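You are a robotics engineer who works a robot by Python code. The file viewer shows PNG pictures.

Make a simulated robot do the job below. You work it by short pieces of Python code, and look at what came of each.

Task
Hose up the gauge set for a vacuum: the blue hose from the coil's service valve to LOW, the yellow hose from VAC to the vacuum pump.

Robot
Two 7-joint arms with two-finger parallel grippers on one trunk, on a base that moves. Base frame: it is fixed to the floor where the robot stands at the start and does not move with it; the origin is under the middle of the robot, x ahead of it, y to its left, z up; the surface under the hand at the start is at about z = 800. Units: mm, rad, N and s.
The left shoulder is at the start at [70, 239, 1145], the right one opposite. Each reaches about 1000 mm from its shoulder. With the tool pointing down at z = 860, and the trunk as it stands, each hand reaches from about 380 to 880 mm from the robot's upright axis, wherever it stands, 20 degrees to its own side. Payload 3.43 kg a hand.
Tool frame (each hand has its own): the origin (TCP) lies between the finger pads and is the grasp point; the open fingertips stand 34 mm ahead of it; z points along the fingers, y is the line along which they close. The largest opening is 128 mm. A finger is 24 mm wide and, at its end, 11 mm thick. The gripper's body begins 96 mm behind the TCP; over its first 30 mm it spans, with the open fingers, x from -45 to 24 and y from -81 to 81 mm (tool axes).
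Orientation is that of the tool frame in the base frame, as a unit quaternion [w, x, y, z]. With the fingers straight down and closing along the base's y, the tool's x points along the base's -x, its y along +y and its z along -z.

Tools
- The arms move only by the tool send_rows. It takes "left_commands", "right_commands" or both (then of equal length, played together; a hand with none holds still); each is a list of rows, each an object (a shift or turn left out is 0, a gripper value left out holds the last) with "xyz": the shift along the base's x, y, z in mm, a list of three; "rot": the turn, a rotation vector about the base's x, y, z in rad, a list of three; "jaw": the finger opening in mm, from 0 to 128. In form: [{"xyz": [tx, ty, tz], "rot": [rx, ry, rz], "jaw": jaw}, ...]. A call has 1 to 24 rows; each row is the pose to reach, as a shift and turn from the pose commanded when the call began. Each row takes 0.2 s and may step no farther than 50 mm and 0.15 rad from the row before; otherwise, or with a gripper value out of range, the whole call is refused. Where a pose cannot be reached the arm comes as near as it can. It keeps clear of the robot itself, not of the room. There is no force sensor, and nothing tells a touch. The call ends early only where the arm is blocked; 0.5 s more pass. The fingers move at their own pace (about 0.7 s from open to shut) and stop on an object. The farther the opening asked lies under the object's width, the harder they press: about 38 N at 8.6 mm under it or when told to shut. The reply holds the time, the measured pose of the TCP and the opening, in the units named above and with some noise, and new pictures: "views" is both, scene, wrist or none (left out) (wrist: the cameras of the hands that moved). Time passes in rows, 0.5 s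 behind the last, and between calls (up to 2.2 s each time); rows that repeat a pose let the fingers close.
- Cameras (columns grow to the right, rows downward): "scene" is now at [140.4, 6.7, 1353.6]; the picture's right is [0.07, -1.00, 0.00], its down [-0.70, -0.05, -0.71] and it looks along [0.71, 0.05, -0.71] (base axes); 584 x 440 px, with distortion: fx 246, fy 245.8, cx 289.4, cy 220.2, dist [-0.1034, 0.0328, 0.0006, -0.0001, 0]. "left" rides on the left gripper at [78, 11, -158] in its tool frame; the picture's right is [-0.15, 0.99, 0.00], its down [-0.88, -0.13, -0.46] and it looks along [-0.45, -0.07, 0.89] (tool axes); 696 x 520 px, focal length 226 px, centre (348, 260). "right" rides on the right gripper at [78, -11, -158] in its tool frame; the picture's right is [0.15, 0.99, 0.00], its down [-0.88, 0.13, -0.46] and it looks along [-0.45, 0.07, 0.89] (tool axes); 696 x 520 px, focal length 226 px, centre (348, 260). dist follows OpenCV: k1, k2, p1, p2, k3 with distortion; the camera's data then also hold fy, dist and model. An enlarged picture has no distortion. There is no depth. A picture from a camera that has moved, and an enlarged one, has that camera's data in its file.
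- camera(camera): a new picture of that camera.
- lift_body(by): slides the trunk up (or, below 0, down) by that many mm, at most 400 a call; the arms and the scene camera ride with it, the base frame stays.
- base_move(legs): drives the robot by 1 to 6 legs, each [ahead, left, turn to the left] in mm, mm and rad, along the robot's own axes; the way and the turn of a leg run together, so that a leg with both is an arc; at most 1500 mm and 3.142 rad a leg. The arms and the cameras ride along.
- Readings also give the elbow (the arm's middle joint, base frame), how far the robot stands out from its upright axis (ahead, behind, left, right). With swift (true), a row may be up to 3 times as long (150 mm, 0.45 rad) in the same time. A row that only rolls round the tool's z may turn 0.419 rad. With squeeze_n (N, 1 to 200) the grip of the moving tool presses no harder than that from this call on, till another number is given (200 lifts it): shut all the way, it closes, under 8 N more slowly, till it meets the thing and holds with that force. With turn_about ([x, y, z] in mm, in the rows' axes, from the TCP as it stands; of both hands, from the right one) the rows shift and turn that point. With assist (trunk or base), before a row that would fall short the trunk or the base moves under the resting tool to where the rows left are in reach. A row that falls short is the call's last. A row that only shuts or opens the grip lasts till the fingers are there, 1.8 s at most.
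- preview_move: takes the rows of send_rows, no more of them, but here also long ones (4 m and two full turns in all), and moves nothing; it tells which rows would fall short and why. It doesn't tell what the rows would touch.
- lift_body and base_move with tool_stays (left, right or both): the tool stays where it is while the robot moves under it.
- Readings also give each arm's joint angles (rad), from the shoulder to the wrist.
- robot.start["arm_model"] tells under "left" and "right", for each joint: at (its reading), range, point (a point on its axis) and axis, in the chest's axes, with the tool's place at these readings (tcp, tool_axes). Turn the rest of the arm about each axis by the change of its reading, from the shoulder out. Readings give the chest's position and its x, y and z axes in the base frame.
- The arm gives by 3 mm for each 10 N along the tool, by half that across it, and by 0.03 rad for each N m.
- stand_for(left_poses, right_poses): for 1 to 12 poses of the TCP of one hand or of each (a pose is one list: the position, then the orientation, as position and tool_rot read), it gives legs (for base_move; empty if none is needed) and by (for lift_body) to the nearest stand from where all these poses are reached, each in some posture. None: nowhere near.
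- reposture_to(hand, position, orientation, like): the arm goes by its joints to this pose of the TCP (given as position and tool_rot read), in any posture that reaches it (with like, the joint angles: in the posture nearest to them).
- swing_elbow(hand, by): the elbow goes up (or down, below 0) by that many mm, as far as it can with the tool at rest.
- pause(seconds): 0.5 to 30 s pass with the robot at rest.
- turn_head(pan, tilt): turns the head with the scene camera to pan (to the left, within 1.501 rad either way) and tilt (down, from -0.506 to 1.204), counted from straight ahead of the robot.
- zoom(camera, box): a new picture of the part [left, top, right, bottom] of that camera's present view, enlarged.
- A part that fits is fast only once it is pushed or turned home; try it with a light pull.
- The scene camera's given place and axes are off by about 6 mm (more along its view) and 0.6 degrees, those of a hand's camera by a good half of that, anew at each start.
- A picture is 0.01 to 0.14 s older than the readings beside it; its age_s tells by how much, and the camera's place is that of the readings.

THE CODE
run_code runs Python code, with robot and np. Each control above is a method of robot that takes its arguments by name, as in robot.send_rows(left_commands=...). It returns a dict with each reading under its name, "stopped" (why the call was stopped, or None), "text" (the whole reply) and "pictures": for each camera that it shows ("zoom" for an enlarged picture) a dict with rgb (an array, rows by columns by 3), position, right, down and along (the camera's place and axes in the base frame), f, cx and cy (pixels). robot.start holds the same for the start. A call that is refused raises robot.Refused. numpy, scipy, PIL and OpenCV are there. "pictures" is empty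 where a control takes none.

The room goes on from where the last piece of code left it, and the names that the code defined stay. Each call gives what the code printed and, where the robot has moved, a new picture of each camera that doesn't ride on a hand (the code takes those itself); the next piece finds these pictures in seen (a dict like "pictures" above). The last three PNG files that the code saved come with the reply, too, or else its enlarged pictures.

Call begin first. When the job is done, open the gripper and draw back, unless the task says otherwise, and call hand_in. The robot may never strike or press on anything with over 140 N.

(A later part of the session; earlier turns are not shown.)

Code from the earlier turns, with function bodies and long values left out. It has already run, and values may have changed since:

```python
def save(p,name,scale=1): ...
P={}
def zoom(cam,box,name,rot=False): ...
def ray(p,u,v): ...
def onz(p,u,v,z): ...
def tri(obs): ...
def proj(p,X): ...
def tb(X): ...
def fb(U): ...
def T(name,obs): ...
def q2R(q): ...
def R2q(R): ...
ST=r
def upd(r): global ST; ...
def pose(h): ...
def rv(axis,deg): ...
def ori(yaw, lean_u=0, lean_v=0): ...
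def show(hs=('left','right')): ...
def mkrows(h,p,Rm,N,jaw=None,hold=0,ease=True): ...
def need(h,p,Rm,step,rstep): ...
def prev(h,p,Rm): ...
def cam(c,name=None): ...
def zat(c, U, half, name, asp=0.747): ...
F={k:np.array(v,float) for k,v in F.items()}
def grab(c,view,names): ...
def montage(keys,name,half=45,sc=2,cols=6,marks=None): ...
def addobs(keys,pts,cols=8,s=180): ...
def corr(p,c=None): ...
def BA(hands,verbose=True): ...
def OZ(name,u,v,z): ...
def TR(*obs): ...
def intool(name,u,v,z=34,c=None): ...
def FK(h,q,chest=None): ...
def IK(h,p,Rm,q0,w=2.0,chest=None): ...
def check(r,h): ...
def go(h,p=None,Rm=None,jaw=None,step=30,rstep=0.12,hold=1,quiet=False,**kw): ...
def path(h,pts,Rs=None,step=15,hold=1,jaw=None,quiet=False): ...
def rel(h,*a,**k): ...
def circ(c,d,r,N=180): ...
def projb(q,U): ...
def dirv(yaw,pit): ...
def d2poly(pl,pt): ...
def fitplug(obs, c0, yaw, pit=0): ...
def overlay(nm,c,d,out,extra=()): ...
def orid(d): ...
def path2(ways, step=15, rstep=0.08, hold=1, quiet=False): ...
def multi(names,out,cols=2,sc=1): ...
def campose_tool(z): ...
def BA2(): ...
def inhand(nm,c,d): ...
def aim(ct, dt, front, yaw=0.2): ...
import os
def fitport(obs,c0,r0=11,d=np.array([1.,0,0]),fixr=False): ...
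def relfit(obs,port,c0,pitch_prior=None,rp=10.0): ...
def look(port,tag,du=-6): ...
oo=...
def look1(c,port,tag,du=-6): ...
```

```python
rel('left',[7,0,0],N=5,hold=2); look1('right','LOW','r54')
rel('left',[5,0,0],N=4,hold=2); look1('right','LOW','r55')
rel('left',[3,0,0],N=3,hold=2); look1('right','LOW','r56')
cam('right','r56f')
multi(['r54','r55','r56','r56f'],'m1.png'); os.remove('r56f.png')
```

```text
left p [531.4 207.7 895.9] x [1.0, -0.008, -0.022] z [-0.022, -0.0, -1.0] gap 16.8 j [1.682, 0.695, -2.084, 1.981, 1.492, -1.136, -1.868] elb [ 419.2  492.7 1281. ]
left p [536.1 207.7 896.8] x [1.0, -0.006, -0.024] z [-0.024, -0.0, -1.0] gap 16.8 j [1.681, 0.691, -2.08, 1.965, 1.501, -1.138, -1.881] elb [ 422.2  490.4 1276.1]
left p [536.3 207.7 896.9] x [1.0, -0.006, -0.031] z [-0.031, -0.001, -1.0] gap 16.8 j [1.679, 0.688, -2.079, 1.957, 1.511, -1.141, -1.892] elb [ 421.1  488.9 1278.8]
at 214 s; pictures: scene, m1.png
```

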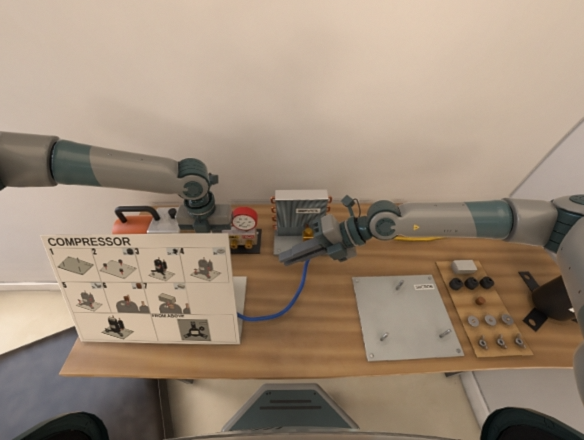

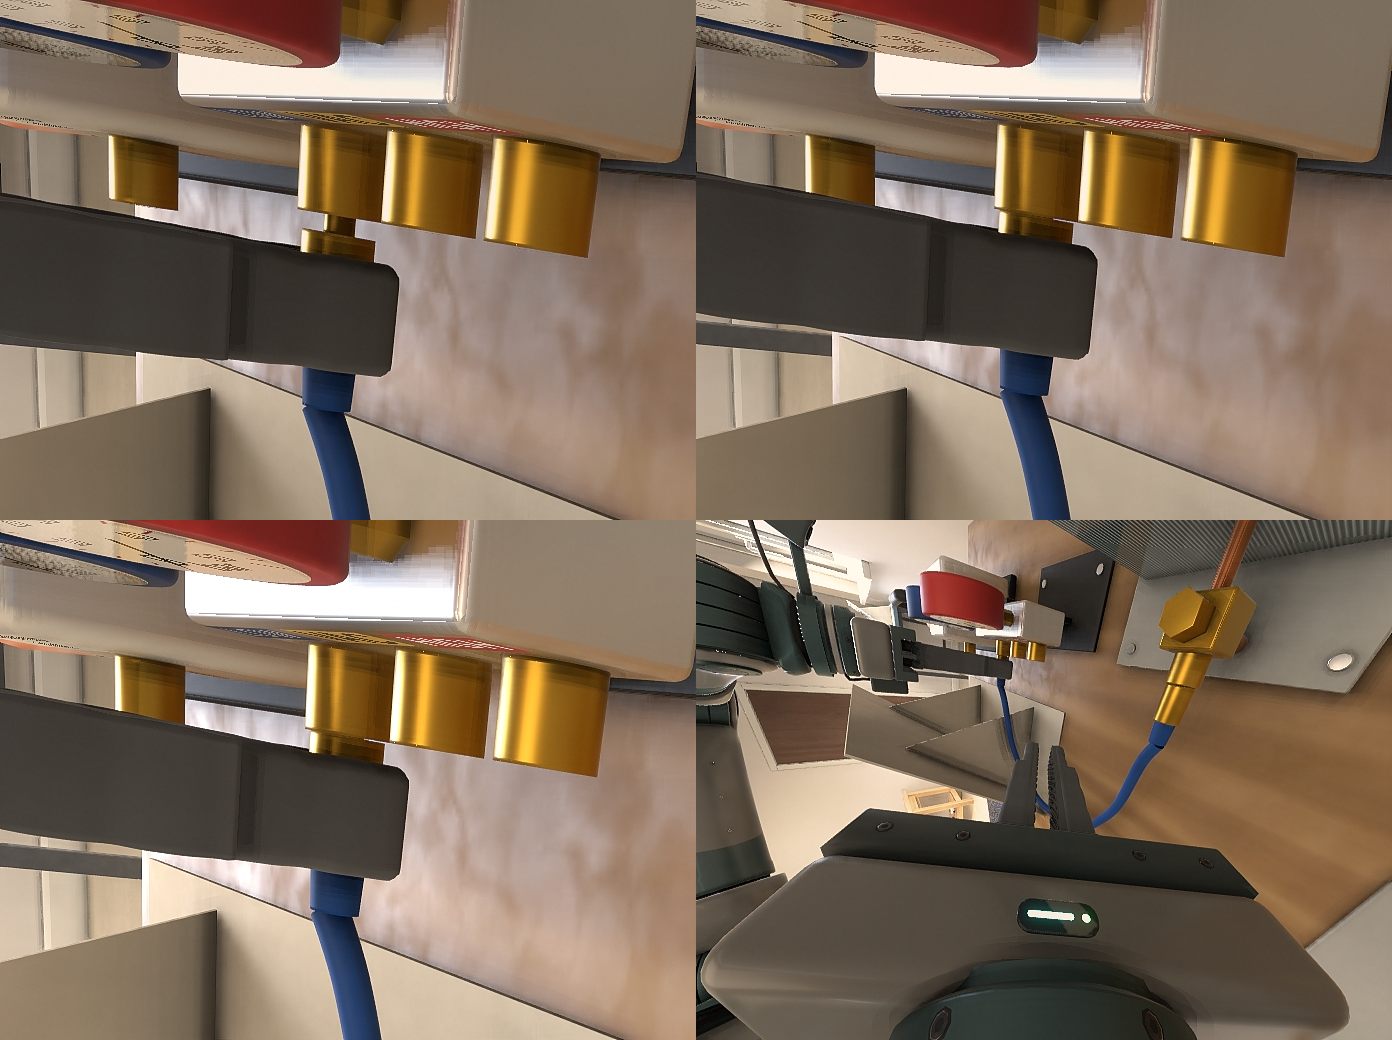

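```python
rel('left',[-10.5,0,0],N=6,hold=3); look1('right','LOW','r57')
rel('left',[7,0,0],N=4,hold=1)
rel('left',[-3.5,0,0],N=2,hold=1)
rel('left',[0,0,0],N=1,hold=0,jaw=34); look1('right','LOW','r58')
rel('left',[-6,0,45],step=8); look1('right','LOW','r59')
multi(['r57','r58','r59'],'m1.png')
```

```text
left p [535.8 207.7 896.4] x [1.0, -0.006, -0.009] z [-0.009, -0.005, -1.0] gap 16.8 j [1.681, 0.7, -2.08, 1.988, 1.473, -1.136, -1.857] elb [ 418.   491.5 1278.5]
left p [536.1 207.7 896.6] x [1.0, -0.006, -0.019] z [-0.019, -0.003, -1.0] gap 16.8 j [1.679, 0.695, -2.077, 1.97, 1.492, -1.14, -1.874] elb [ 415.6  490.5 1280.9]
left p [536.1 207.6 896.6] x [1.0, -0.006, -0.016] z [-0.016, -0.001, -1.0] gap 16.8 j [1.679, 0.695, -2.077, 1.976, 1.485, -1.141, -1.866] elb [ 419.   491.9 1282.2]
left p [536.9 207.1 897. ] x [1.0, -0.002, -0.01] z [-0.01, -0.0, -1.0] gap 34.7 j [1.679, 0.693, -2.075, 1.981, 1.477, -1.14, -1.857] elb [ 417.4  491.3 1279.8]
left p [531.4 208.9 943.2] x [1.0, -0.004, -0.009] z [-0.009, -0.003, -1.0] gap 34.7 j [1.751, 0.724, -2.037, 2.033, 1.543, -1.203, -1.861] elb [ 410.2  501.6 1301.4]
at 220 s; pictures: scene, m1.png
```

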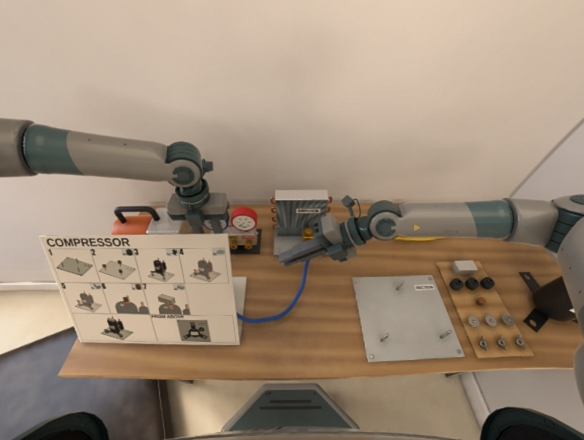

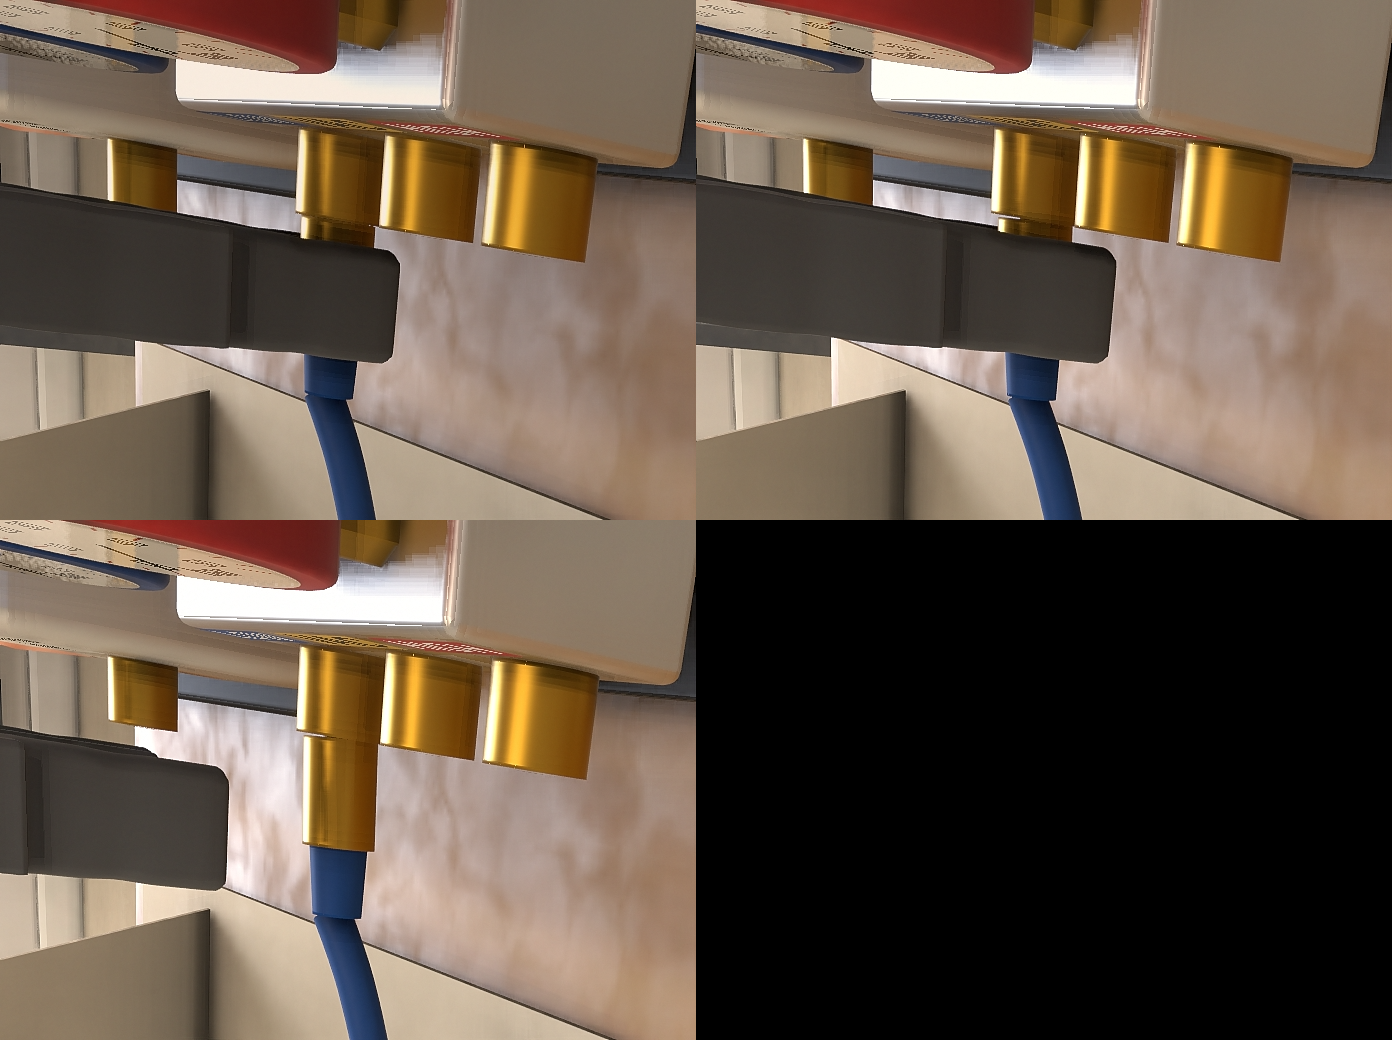

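```python
go('left',[525,209,1150],ori(0),step=20)
go('right',[500,-150,1050],ori(0),step=25,jaw=44)
zat('scene',[380,200,950],110,'s60')
go('right',[560,-350,1120],ori(-45),step=25)
r=upd(robot.base_move(legs=[[0,-150,0]])); print(r['stopped'],r['robot x, y, heading']); show()
prev('right',[650,-680,950],ori(-90))
```

```text
left p [ 524.   208.5 1149.6] x [1.0, -0.004, -0.009] z [-0.009, -0.003, -1.0] gap 34.7 j [2.075, 0.754, -1.868, 2.014, 1.929, -1.475, -1.957] elb [ 365.8  509.  1410.3]
right p [ 499.  -152.  1049.9] x [1.0, 0.0, 0.002] z [0.002, -0.0, -1.0] gap 44.4 j [1.878, 0.644, -1.878, 2.133, -1.428, 1.342, 1.433] elb [ 416.2 -473.8 1357.7]
right p [ 559.6 -350.4 1119.6] x [0.709, -0.706, -0.001] z [-0.003, -0.001, -1.0] gap 44.4 j [2.039, 0.986, -1.934, 1.887, -1.323, 1.527, 1.632] elb [ 305.7 -580.4 1365.9]
None [49.8, -144.0, 0.314]
left p [ 523.7   54.5 1149.2] x [1.0, 0.0, -0.008] z [-0.008, 0.001, -1.0] gap 34.7 j [2.086, 0.75, -1.883, 2.016, 1.932, -1.464, -1.958] elb [ 366.1  356.1 1414.9]
right p [ 560.8 -503.5 1118.3] x [0.709, -0.706, 0.0] z [0.0, 0.0, -1.0] gap 44.4 j [2.04, 0.986, -1.934, 1.887, -1.325, 1.527, 1.63] elb [ 307.4 -732.  1365.9]
every row is in reach
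at 230 s; pictures: scene, s60.png
```

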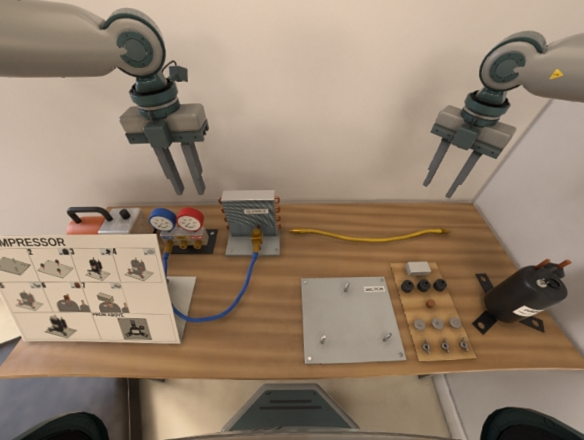

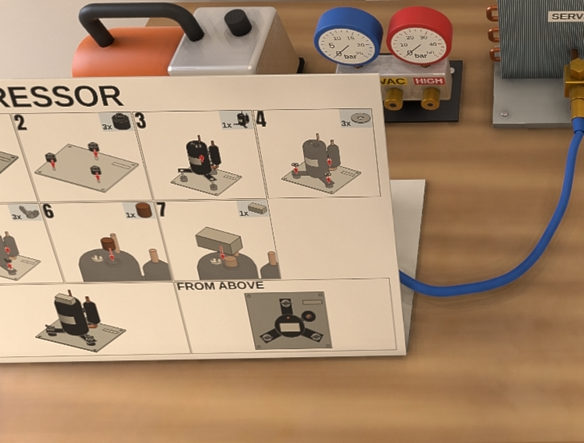

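```python
go('right',[645,-600,1000],ori(-90),step=20,quiet=True)
go('right',[650,-672,900],ori(-90),step=20,hold=3)
zat('right',[652,-680,809],58,'r61')
go('left',[600,-200,1120],ori(60),step=25,quiet=True,jaw=40)
go('left',[650,-260,1040],ori(90),step=25,hold=2)
cam('left','l61f')
zat('left',[657,-180,809],58,'l61')
```

```text
right p [ 651.8 -673.7  900.2] x [-0.001, -1.0, -0.002] z [-0.001, 0.002, -1.0] gap 44.4 j [1.637, 0.974, -2.035, 1.295, -1.417, 1.185, 1.854] elb [ 335.1 -728.1 1262.2]
left p [ 651.8 -260.9 1039.2] x [-0.002, 1.0, 0.006] z [-0.002, 0.006, -1.0] gap 39.4 j [1.881, -0.094, -2.056, 1.183, 2.072, -1.248, -0.454] elb [ 476.4   17.3 1374.1]
at 239 s; pictures: scene, r61.png, l61f.png, l61.png
```

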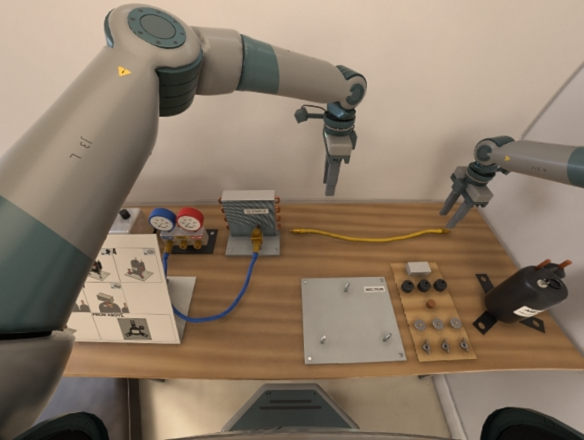

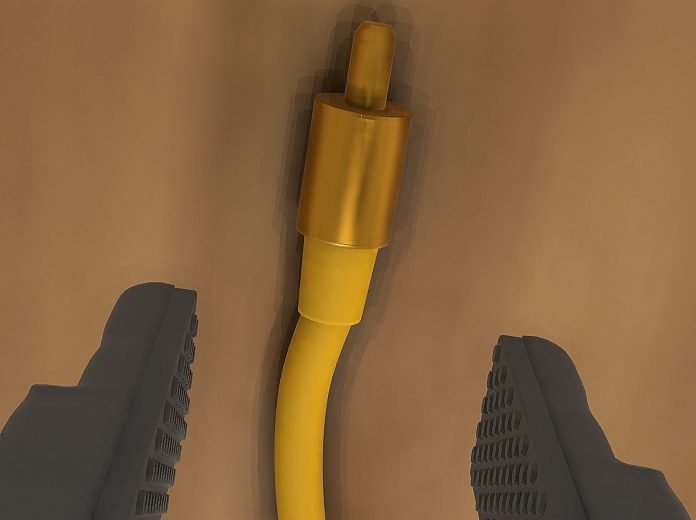

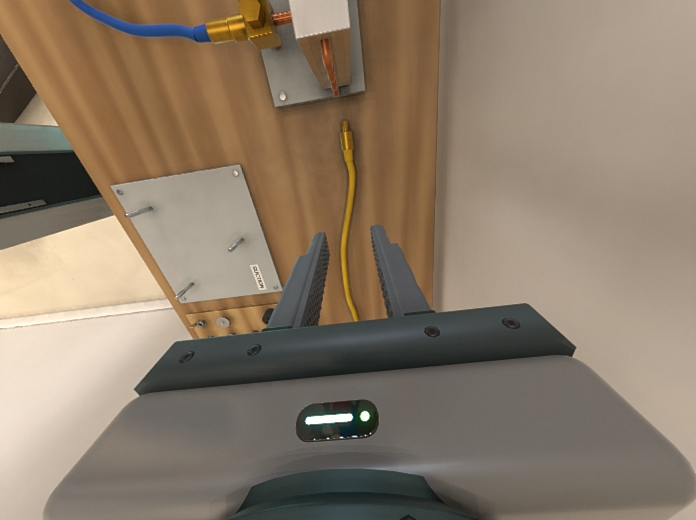

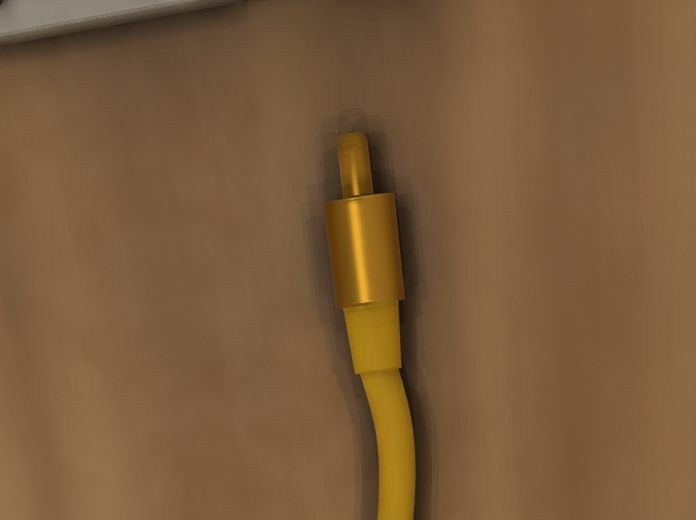

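```python
o=dict(front=[(314,99),(411,113),(335,93),(360,115),(390,117),(330,108),(395,103)],rear=[(297,232),(388,243),(342,246),(365,248),(318,241)],tip=(376,24))
c,d,yaw,pit=fitplug([('r61',o)],[652,-692,809],-90,2); inhand('r61',c,d)
dg=dirv(yaw,0); Rg=orid(dg); cg=OZ('r61',362,106,809.3); print(cg)
pg=cg-16*dg; pg[2]=850
go('right',pg,Rg,jaw=34,step=10,hold=3)
zat('right',cg-8*dg,58,'r62')
```

```text
front centre [ 652.  -705.9  811.5] yaw -90.1 pitch -20.8 rms px 0.9 sd [0.1 0.2 1.  0.4 0.5]
in tool: front [32.3 -0.2 88.5] yaw 0.1 tip-down 20.7
[ 652.2 -705.4  809.3]
right p [ 649.4 -690.3  849.9] x [-0.001, -1.0, -0.002] z [-0.001, 0.002, -1.0] gap 34.4 j [1.55, 0.951, -2.051, 1.211, -1.398, 1.1, 1.794] elb [ 344.5 -720.2 1241.5]
at 241 s; pictures: scene, r62.png
```

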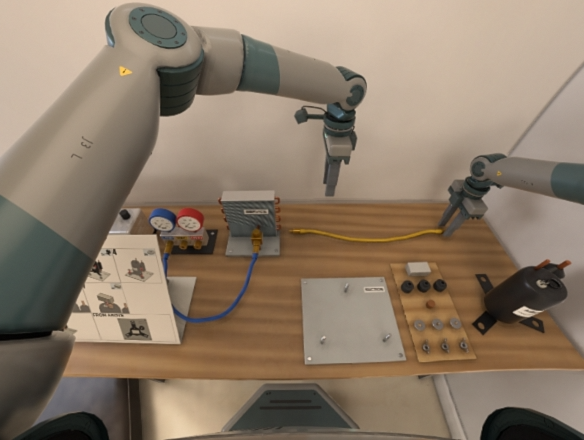

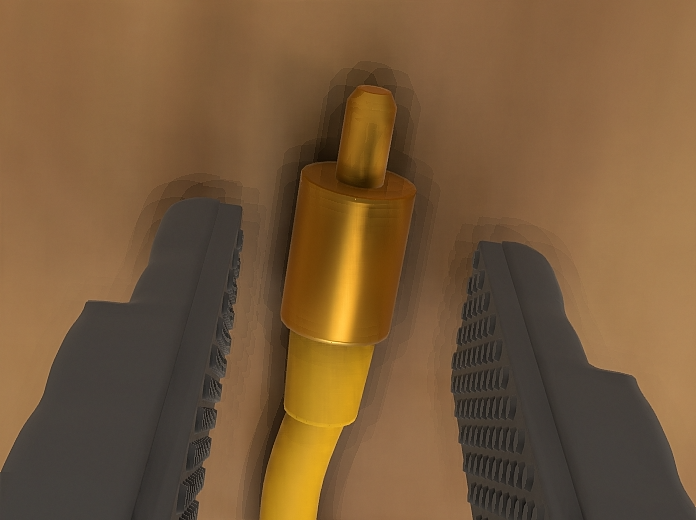

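```python
o=dict(front=[(301,172),(416,189),(325,161),(356,199),(325,193),(392,200),(397,174)],rear=[(282,322),(389,334),(335,343),(305,337),(365,343)],tip=(374,90))
c,d,yaw,pit=fitplug([('r62',o)],cg,-90,12); ct,dt=inhand('r62',c,d)
print([intool('r62',u,v) for u,v in [(242,206),(480,241)]])
```

```text
front centre [ 651.6 -706.4  806.1] yaw -90.6 pitch 1.5 rms px 1.0 sd [0.1 0.2 0.7 0.3 0.5]
in tool: front [15.2 -1.  43.6] yaw 0.5 tip-down -1.6
[array([ 12.5, -19.3,  34. ]), array([12.4, 16.7, 34. ])]
at 241 s; pictures: none, as the robot has not moved
```

```python
Rm=pose('right')[1]
rel('right',Rm@[-1.0,0,15.2],step=4,hold=2)
rel('right',[0,0,0],N=1,hold=0,jaw=0)
zat('right',cg-8*dg,58,'r63')
rel('right',[0,0,12],step=6,quiet=True)
rel('right',[0,-60,6],step=8,hold=2)
zat('left',[657,-240,809],58,'l63')
```

```text
right p [ 650.7 -687.6  834.3] x [-0.001, -1.0, -0.002] z [-0.001, 0.002, -1.0] gap 34.4 j [1.518, 0.937, -2.047, 1.192, -1.396, 1.075, 1.791] elb [ 345.6 -718.  1227.8]
right p [ 650.8 -687.6  834.2] x [-0.001, -1.0, -0.002] z [-0.004, 0.002, -1.0] gap 16.1 j [1.518, 0.935, -2.047, 1.189, -1.395, 1.077, 1.787] elb [ 346.4 -719.  1231.6]
right p [ 651.5 -749.4  852.3] x [-0.001, -1.0, -0.002] z [-0.001, 0.002, -1.0] gap 16.1 j [1.513, 0.969, -2.007, 1.052, -1.347, 1.133, 1.614] elb [ 336.6 -728.9 1228.8]
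at 246 s; pictures: scene, r63.png, l63.png
```

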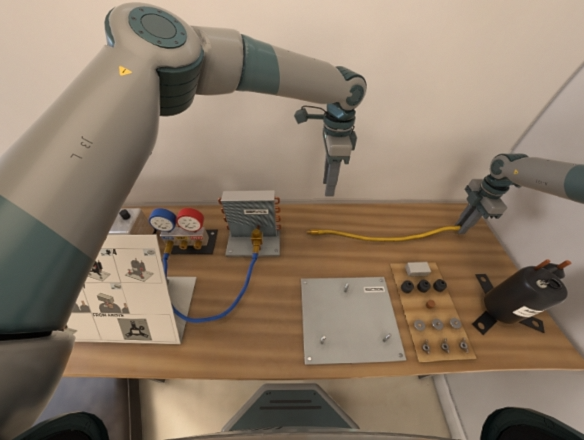

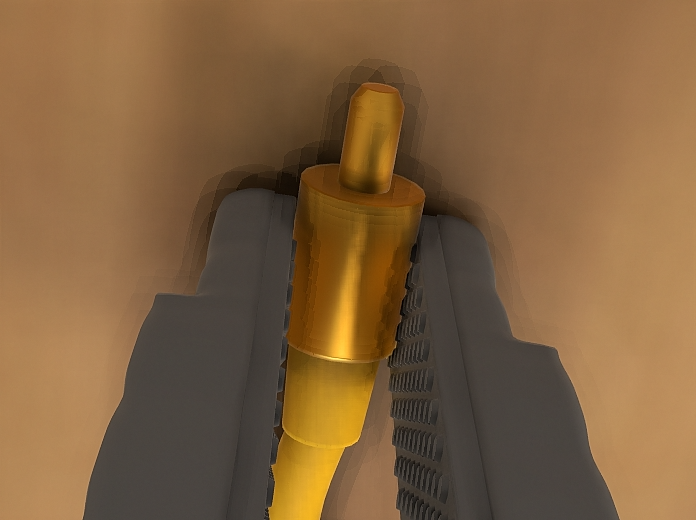

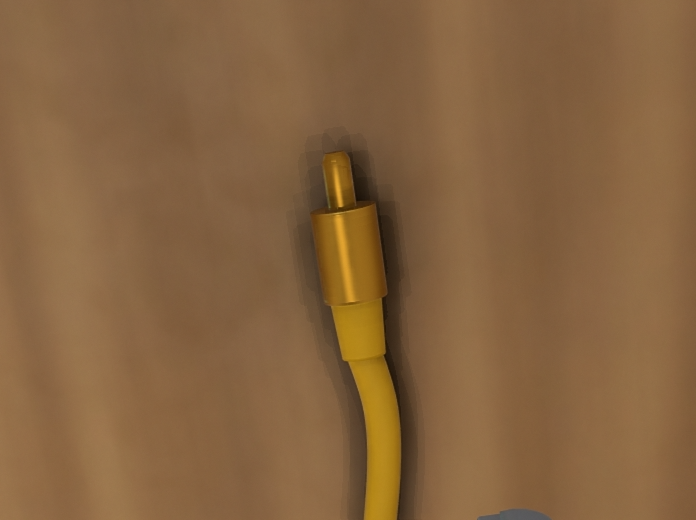

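```python
cg=OZ('l63',343,208,809.3); b=OZ('l63',356,298,809); dg=(cg-b); dg[2]=0; dg/=np.linalg.norm(dg); yaw=np.degrees(np.arctan2(dg[1],dg[0])); print(cg,b,yaw)
pg=cg-16.5*dg; pg[2]=900
go('left',pg,orid(dg),jaw=34,step=15,hold=1)
pg[2]=852
go('left',pg,orid(dg),jaw=34,step=10,hold=3)
zat('left',cg-8*dg,58,'l64')
zat('scene',[657,-180,920],60,'s64')
```

```text
[ 655.7 -226.6  809.3] [ 655.9 -250.4  809. ] 90.37998153943411
left p [ 652.5 -241.4  899.5] x [-0.008, 1.0, -0.0] z [0.003, -0.0, -1.0] gap 34.5 j [1.71, -0.096, -2.182, 1.185, 1.97, -1.058, -0.428] elb [ 493.7   19.4 1291.2]
left p [ 657.2 -243.2  852.7] x [-0.006, 1.0, -0.0] z [0.003, -0.0, -1.0] gap 34.5 j [1.642, -0.103, -2.164, 1.129, 1.92, -1.065, -0.442] elb [ 490.9   14.6 1243.8]
at 251 s; pictures: scene, l64.png, s64.png
```

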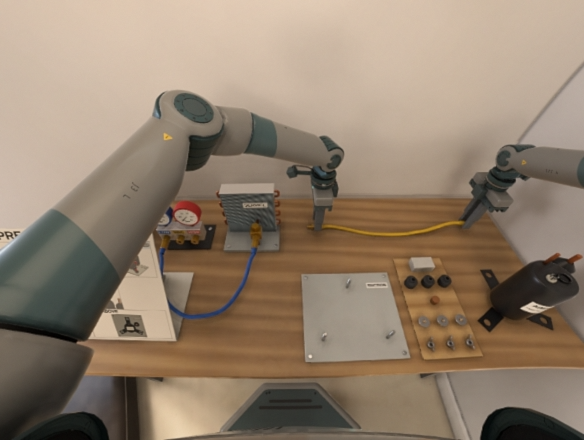

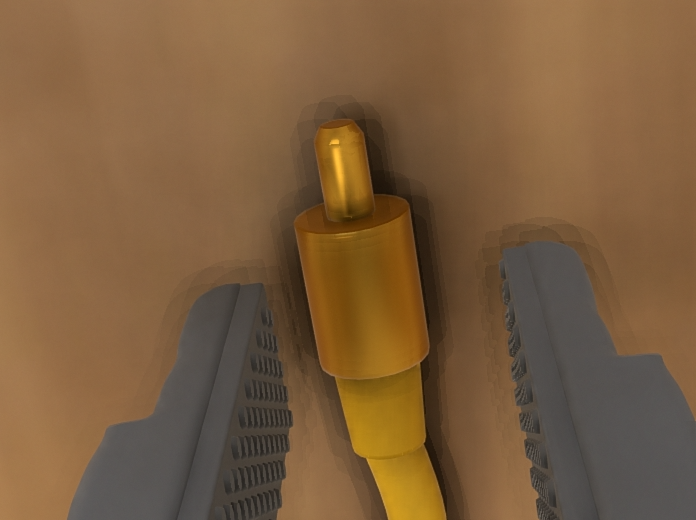

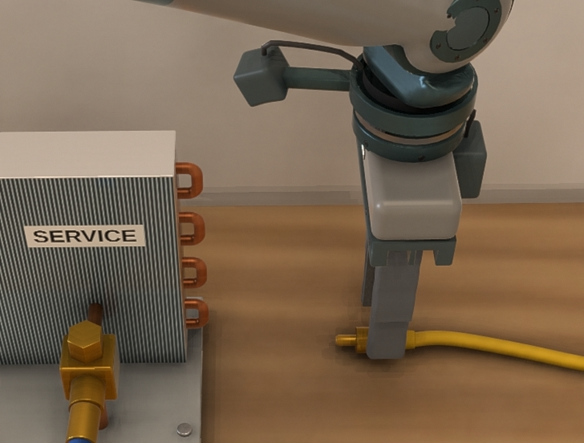

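```python
o=dict(front=[(294,224),(409,203),(388,195),(354,232),(322,234),(390,221),(310,208)],rear=[(321,367),(429,351),(372,376),(342,378),(405,369)],tip=(338,123))
c,d,yaw,pit=fitplug([('l64',o)],cg,90,12); ct,dt=inhand('l64',c,d)
fl=[intool('l64',u,v) for u,v in [(262,283),(504,248)]]; print(fl)
Rm=pose('left')[1]
rel('left',Rm@[ct[0]-16.5,ct[1],0],step=3,hold=1)
rel('left',[0,0,834.5-pose('left')[0][2]],step=4,hold=2)
rel('left',[0,0,0],N=1,hold=0,jaw=0)
zat('left',cg-8*dg,58,'l65')
```

```text
front centre [ 656.1 -227.1  806.4] yaw 90.3 pitch 0.2 rms px 0.6 sd [0.1 0.2 0.7 0.3 0.5]
in tool: front [16.4 -4.  45.7] yaw 0.2 tip-down -0.3
[array([ 11.2, -15.1,  34. ]), array([11.5, 21.1, 34. ])]
left p [ 653.2 -243.9  853.4] x [-0.008, 1.0, 0.002] z [0.003, 0.002, -1.0] gap 34.5 j [1.648, -0.099, -2.166, 1.15, 1.915, -1.058, -0.424] elb [ 493.9   19.4 1244.3]
left p [ 653.8 -243.7  833.8] x [-0.009, 1.0, -0.001] z [-0.004, -0.001, -1.0] gap 34.5 j [1.609, -0.106, -2.168, 1.121, 1.901, -1.056, -0.436] elb [ 493.4   17.8 1228. ]
left p [ 654.5 -244.4  833.8] x [-0.009, 1.0, 0.002] z [-0.004, 0.002, -1.0] gap 16.5 j [1.611, -0.108, -2.168, 1.119, 1.901, -1.056, -0.435] elb [ 493.4   17.8 1228. ]
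at 253 s; pictures: scene, l65.png
```

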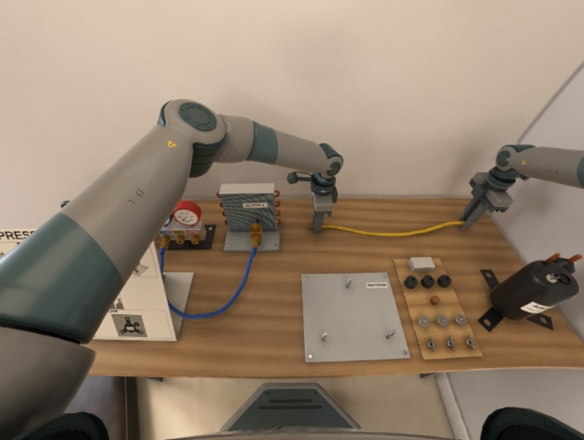

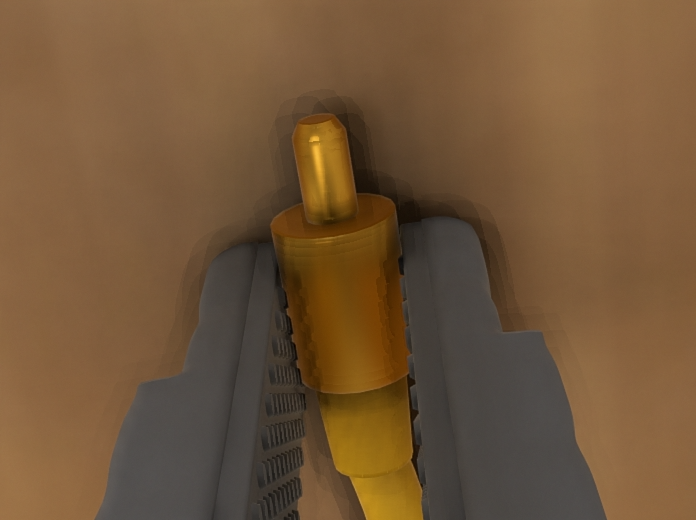

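```python
pl,Rl=pose('left'); pr,Rr=pose('right')
path2([(pl+[0,-3,30],Rl,pr+[0,3,12],Rr),([645,-255,1020],ori(90),[640,-740,1020],ori(-90)),([600,-250,1100],ori(60),[600,-690,1100],ori(-60))])
path2([([570,-240,1130],ori(30),[570,-580,1130],ori(-30)),([550,-220,1150],ori(0),[550,-440,1150],ori(0))])
upd(robot.pause(seconds=1))
cam('right','r66'); cam('left','l66'); multi(['r66','l66'],'m1.png'); os.remove('r66.png'); os.remove('l66.png')
```

```text
left p [ 600.2 -250.9 1099. ] x [0.498, 0.867, -0.006] z [-0.007, -0.003, -1.0] gap 16.4 j [1.995, 0.009, -1.904, 1.391, 2.061, -1.349, -0.84] elb [ 465.5   61.  1394.5]
right p [ 598.  -691.  1101.5] x [0.5, -0.866, -0.006] z [0.001, 0.007, -1.0] gap 16.1 j [2.136, 1.105, -2.105, 1.487, -1.328, 1.567, 1.363] elb [ 263.3 -761.3 1331.3]
left p [ 548.1 -220.4 1150.9] x [1.0, -0.006, 0.001] z [0.001, -0.004, -1.0] gap 16.7 j [1.993, 0.133, -1.705, 1.602, 1.981, -1.484, -1.723] elb [ 463.   113.1 1404.9]
right p [ 550.1 -437.5 1151.5] x [1.0, 0.004, 0.009] z [0.009, 0.007, -1.0] gap 16.1 j [2.157, 0.866, -1.941, 1.915, -1.203, 1.524, 0.967] elb [ 327.2 -697.1 1388.6]
at 264 s; pictures: scene, m1.png
```

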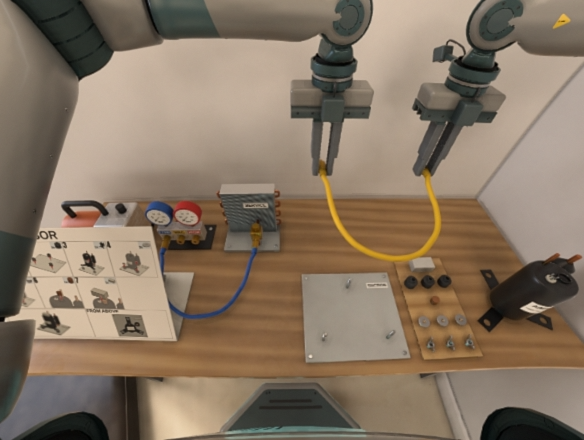

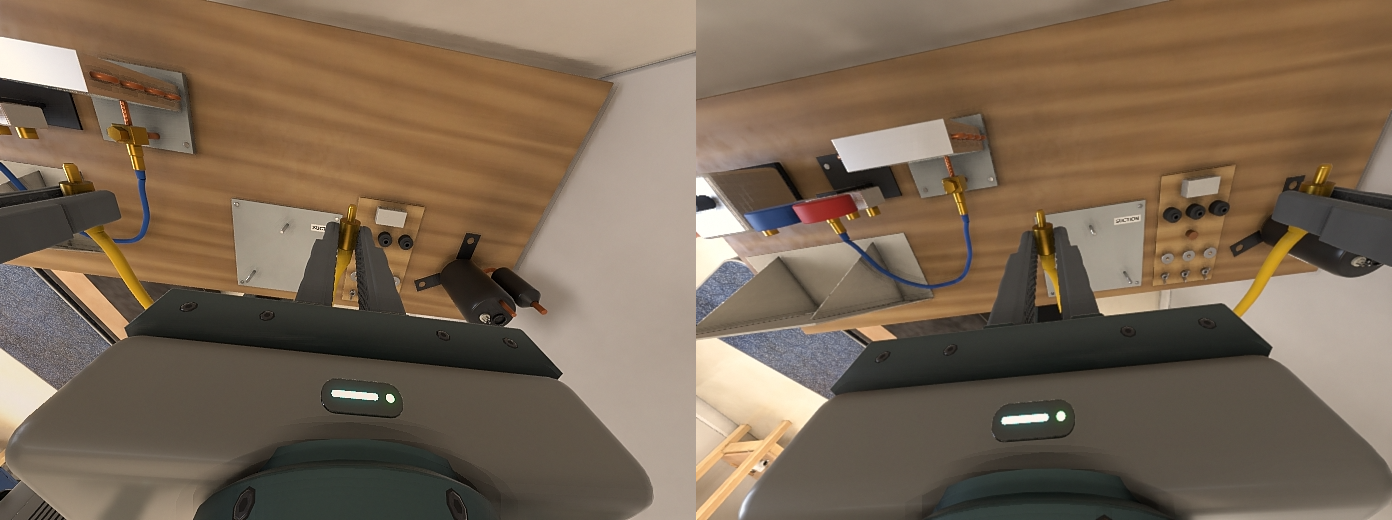

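```python
r=upd(robot.lift_body(by=60)); print(r['stopped'])
path2([([545,-40,1230],ori(0,-25),[545,-255,1230],ori(0,-25))],step=20)
r=upd(robot.base_move(legs=[[0,150,0]])); print(r['stopped'],r['robot x, y, heading']); show()
r=upd(robot.turn_head(pan=0.35,tilt=0.95)); P['s67']=r['pictures']['scene']; save(P['s67'],'s67.png',2)
r=upd(robot.turn_head(pan=0.1,tilt=0.8))
cam('left','l67')
```

```text
None
left p [ 544.   -39.  1229.5] x [0.905, -0.001, -0.425] z [-0.425, -0.003, -0.905] gap 16.4 j [1.923, 0.438, -1.709, 1.522, 2.278, -1.799, -2.025] elb [ 448.2  240.1 1426.1]
right p [ 543.  -253.8 1229.9] x [0.908, -0.004, -0.42] z [-0.42, -0.005, -0.907] gap 16.1 j [2.033, 0.396, -1.881, 1.518, -0.773, 1.707, 1.047] elb [ 439.7 -526.2 1462.8]
None [-0.9, 2.5, 0.307]
left p [ 544.4  113.2 1228.4] x [0.906, -0.004, -0.424] z [-0.424, -0.005, -0.906] gap 16.4 j [1.923, 0.44, -1.709, 1.522, 2.279, -1.799, -2.023] elb [ 450.5  388.6 1427.5]
right p [ 542.4 -101.4 1230.1] x [0.908, -0.004, -0.42] z [-0.42, -0.005, -0.907] gap 16.1 j [2.033, 0.396, -1.881, 1.518, -0.773, 1.707, 1.047] elb [ 437.7 -376.2 1466.3]
at 273 s; pictures: scene, s67.png, l67.png
```

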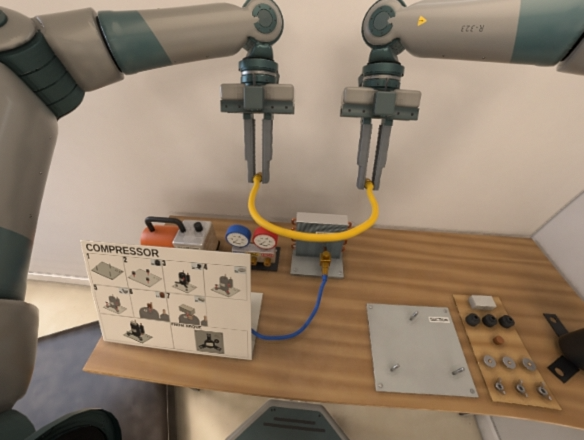

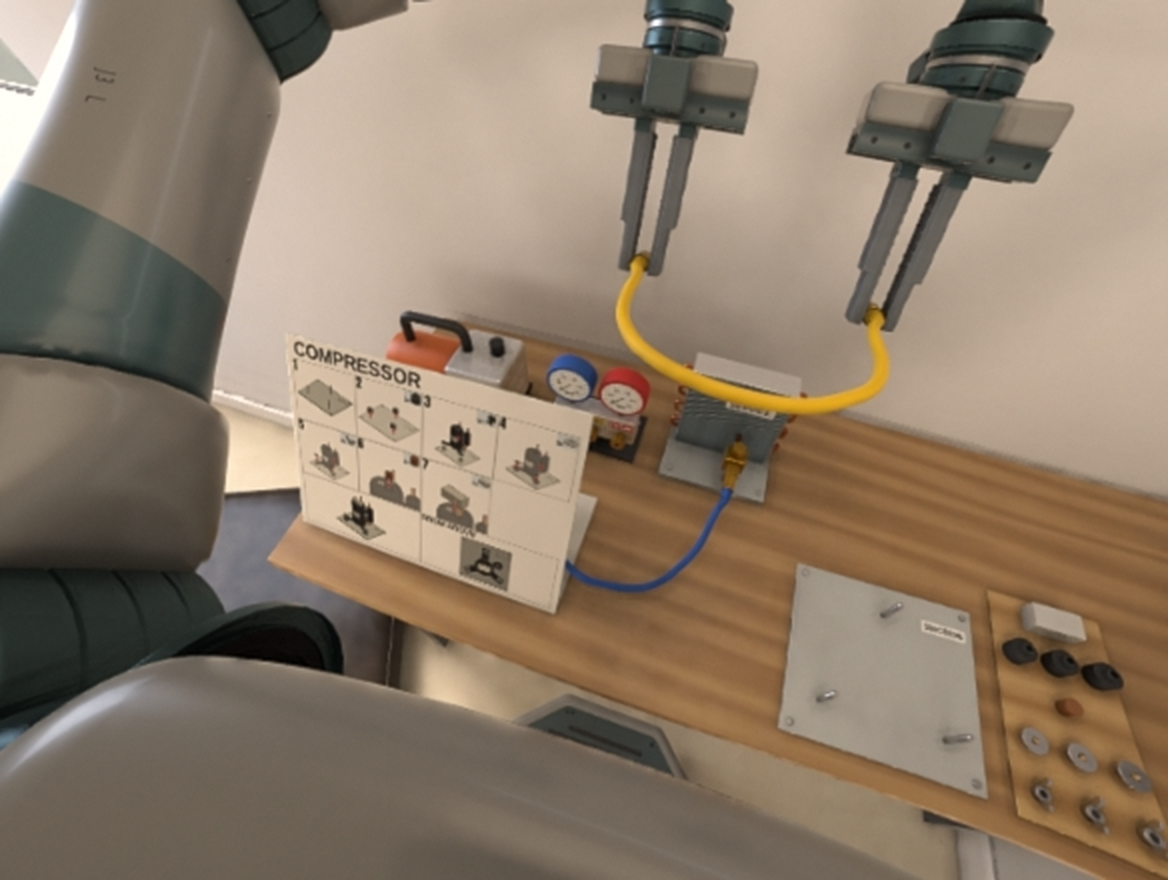

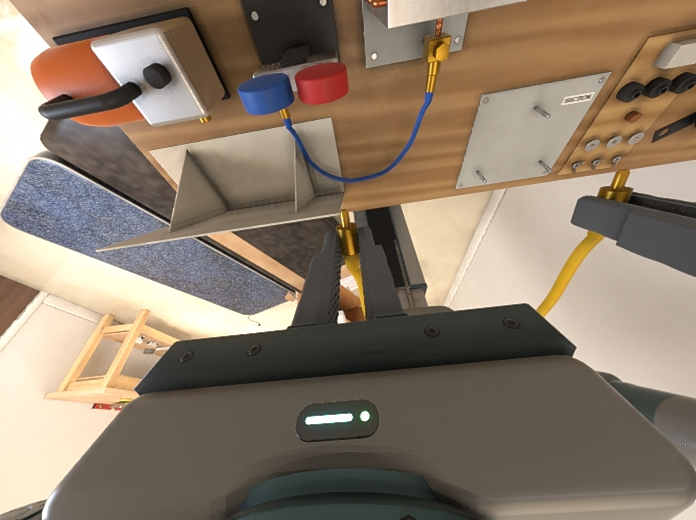

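```python
for u,v in [(403,625),(400,690),(440,640),(570,695),(515,722),(660,730)]:
    print(tb(onz(P['s67'],u/2,v/2,0)),tb(onz(P['s67'],u/2,v/2,300)))
print(OZ('s61' if 's61' in P else 'l22',428,170,0),OZ('l22',430,5,0))
np.set_printoptions(precision=2)
c0=np.array(ST['chest position'])
for sh in (0,90):
  for h,p,Rm in (('right',[535,163,895],ori(0)),('right',[560,163,1120],ori(0,-30)),('left',[528,349,896],ori(0)),('left',[560,375,1120],ori(0,-30))):
    q,e,pts=IK(h,np.array(p,float),Rm,np.array(ST[h+'_joint angles']),chest=c0+fb([0,sh,0])); print(sh,h,q,round(e,1),pts[3])
np.set_printoptions(precision=1)
```

```text
[307.6 651.7   0. ] [271.5 525.4 300. ]
[145.8 567.1   0. ] [142.4 457.9 300. ]
[309.  526.2   0. ] [272.6 425.3 300. ]
[302.3 117.2   0. ] [267.2  98.9 300. ]
[187.1 232.7   0. ] [175.3 191.  300. ]
[ 300.1 -140.6    0. ] [ 265.5 -106.8  300. ]
[633.4 812.9   0. ] [-44.2 811.9   0. ]
0 right [ 1.61 -0.19 -2.09  1.38 -1.42  1.06  1.52] 0.0 [ 488.24 -131.93 1289.91]
0 right [ 1.76 -0.25 -1.88  0.82 -0.75  1.72  1.02] 0.0 [ 475.26 -105.98 1356.  ]
0 left [ 1.53  1.01 -1.97  1.93  1.39 -1.18 -2.17] 0.0 [ 327.23  585.16 1267.21]
0 left [ 1.8   0.83 -1.86  1.44  2.03 -1.91 -2.52] 0.0 [ 380.46  533.55 1351.17]
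90 right [ 1.6   0.03 -2.05  1.61 -1.56  1.09  1.57] 0.0 [ 501.72 -135.82 1285.98]
90 right [ 1.8  -0.01 -1.89  1.13 -0.77  1.64  1.05] 0.0 [ 491.76 -114.61 1376.17]
90 left [ 1.5   0.84 -1.93  1.98  1.35 -1.21 -1.95] 0.0 [ 381.22  627.1  1256.39]
90 left [ 1.78  0.71 -1.82  1.5   2.1  -1.84 -2.35] 0.0 [ 413.62  583.86 1353.7 ]
at 273 s; pictures: none, as the robot has not moved
```

```python
r=upd(robot.base_move(legs=[[0,90,0]])); print(r['stopped'],r['robot x, y, heading'])
path2([([555,375,1200],ori(0,-27),[555,163,1200],ori(0,-27))],step=15)
r=upd(robot.turn_head(pan=0.25,tilt=0.75))
upd(robot.pause(seconds=1))
def posterchk(tag):
    z=zat('scene',[400,160,980],75,tag); os.remove(tag+'.png'); return z
posterchk('s68')
cam('right','r68'); cam('left','l68'); multi(['r68','l68','s68'],'m1.png'); os.remove('r68.png'); os.remove('l68.png')
```

```text
None [-31.3, 84.9, 0.31]
left p [ 554.1  379.4 1200.1] x [0.89, -0.002, -0.455] z [-0.455, -0.004, -0.89] gap 16.4 j [1.97, 0.717, -1.89, 1.532, 2.203, -1.871, -2.337] elb [ 390.2  590.9 1417. ]
right p [ 554.1  164.2 1201.7] x [0.892, 0.003, -0.453] z [-0.453, -0.001, -0.892] gap 16.1 j [1.925, 0.012, -1.836, 1.18, -0.73, 1.691, 1.103] elb [ 475.6 -123.6 1433.3]
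at 280 s; pictures: scene, m1.png
```

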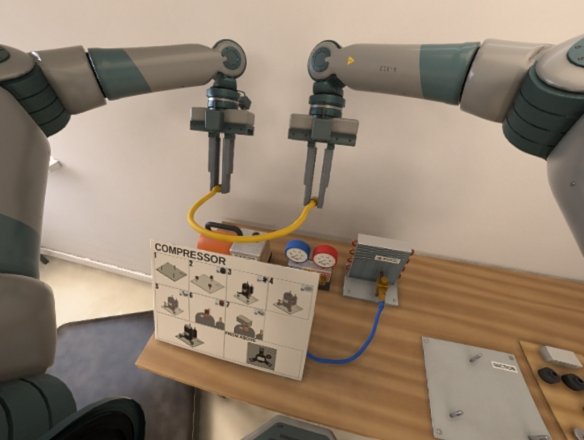

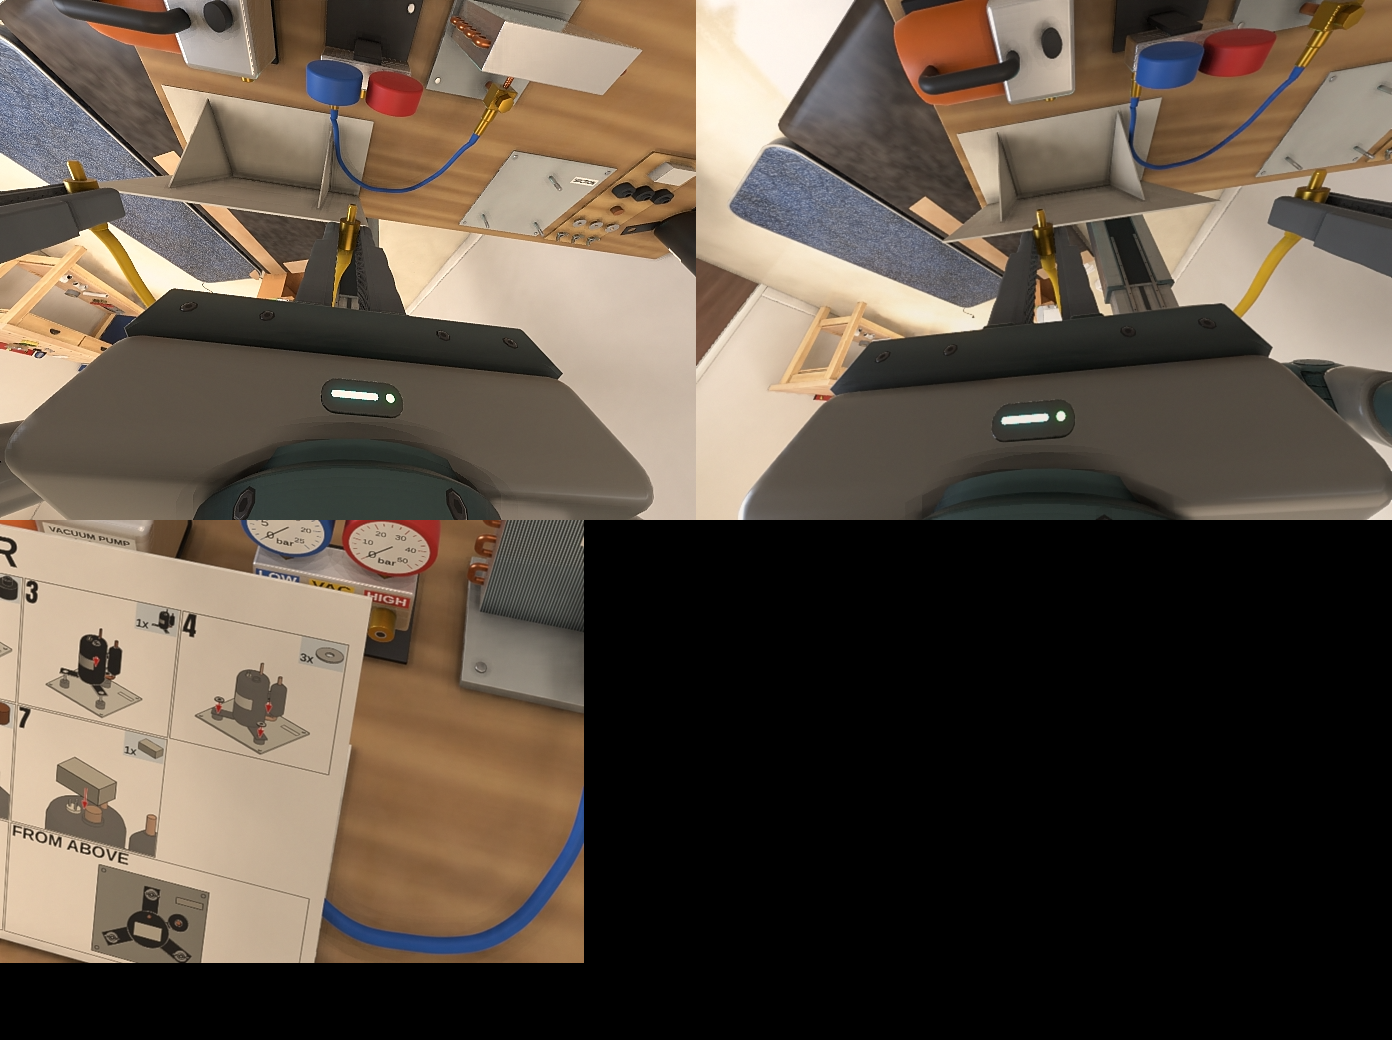

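```python
def stage(tag,uR,zR,tR,uL=None,zL=None,tL=None,vR=163.4,vL=372,step=8):
    uL=uR if uL is None else uL; zL=zR if zL is None else zL; tL=tR if tL is None else tL
    path2([([uL,vL,zL],ori(0,-tL),[uR,vR,zR],ori(0,-tR))],step=step,rstep=0.04,hold=2)
    status(tag)
def status(tag):
    z=zat('scene',[460,250,1020],110,'s'+tag)
    pl,Rl=pose('left'); pr,Rr=pose('right')
    zat('right',pr+Rr@[5,0,27],58,'r'+tag); zat('left',pl+Rl@[5,0,27],58,'l'+tag); cam('right','rf'+tag)
    for k in ('s','r','l','rf'): os.remove(k+tag+'.png')
    multi(['s'+tag,'rf'+tag,'r'+tag,'l'+tag],'m'+tag+'.png')
stage('69',560,1090,27,step=12)
stage('70',555,1030,27)
```

```text
left p [ 558.4  369.8 1091.2] x [0.893, -0.001, -0.449] z [-0.449, -0.001, -0.893] gap 16.4 j [1.833, 0.714, -1.946, 1.581, 2.101, -1.695, -2.342] elb [ 404.4  588.5 1367.3]
right p [ 560.2  163.5 1089.6] x [0.888, -0.0, -0.459] z [-0.459, -0.005, -0.888] gap 16.1 j [1.785, 0.005, -1.913, 1.201, -0.819, 1.564, 1.068] elb [ 488.1 -122.8 1369.2]
left p [ 554.9  371.3 1029.9] x [0.89, 0.004, -0.456] z [-0.456, 0.005, -0.89] gap 16.4 j [1.742, 0.707, -1.979, 1.578, 2.037, -1.609, -2.354] elb [ 411.   585.7 1337.2]
right p [ 556.   163.4 1029.9] x [0.891, -0.009, -0.454] z [-0.454, 0.004, -0.891] gap 16.1 j [1.712, 0.005, -1.96, 1.229, -0.871, 1.466, 1.068] elb [ 494.9 -121.1 1337.8]
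at 286 s; pictures: scene, m69.png, m70.png
```

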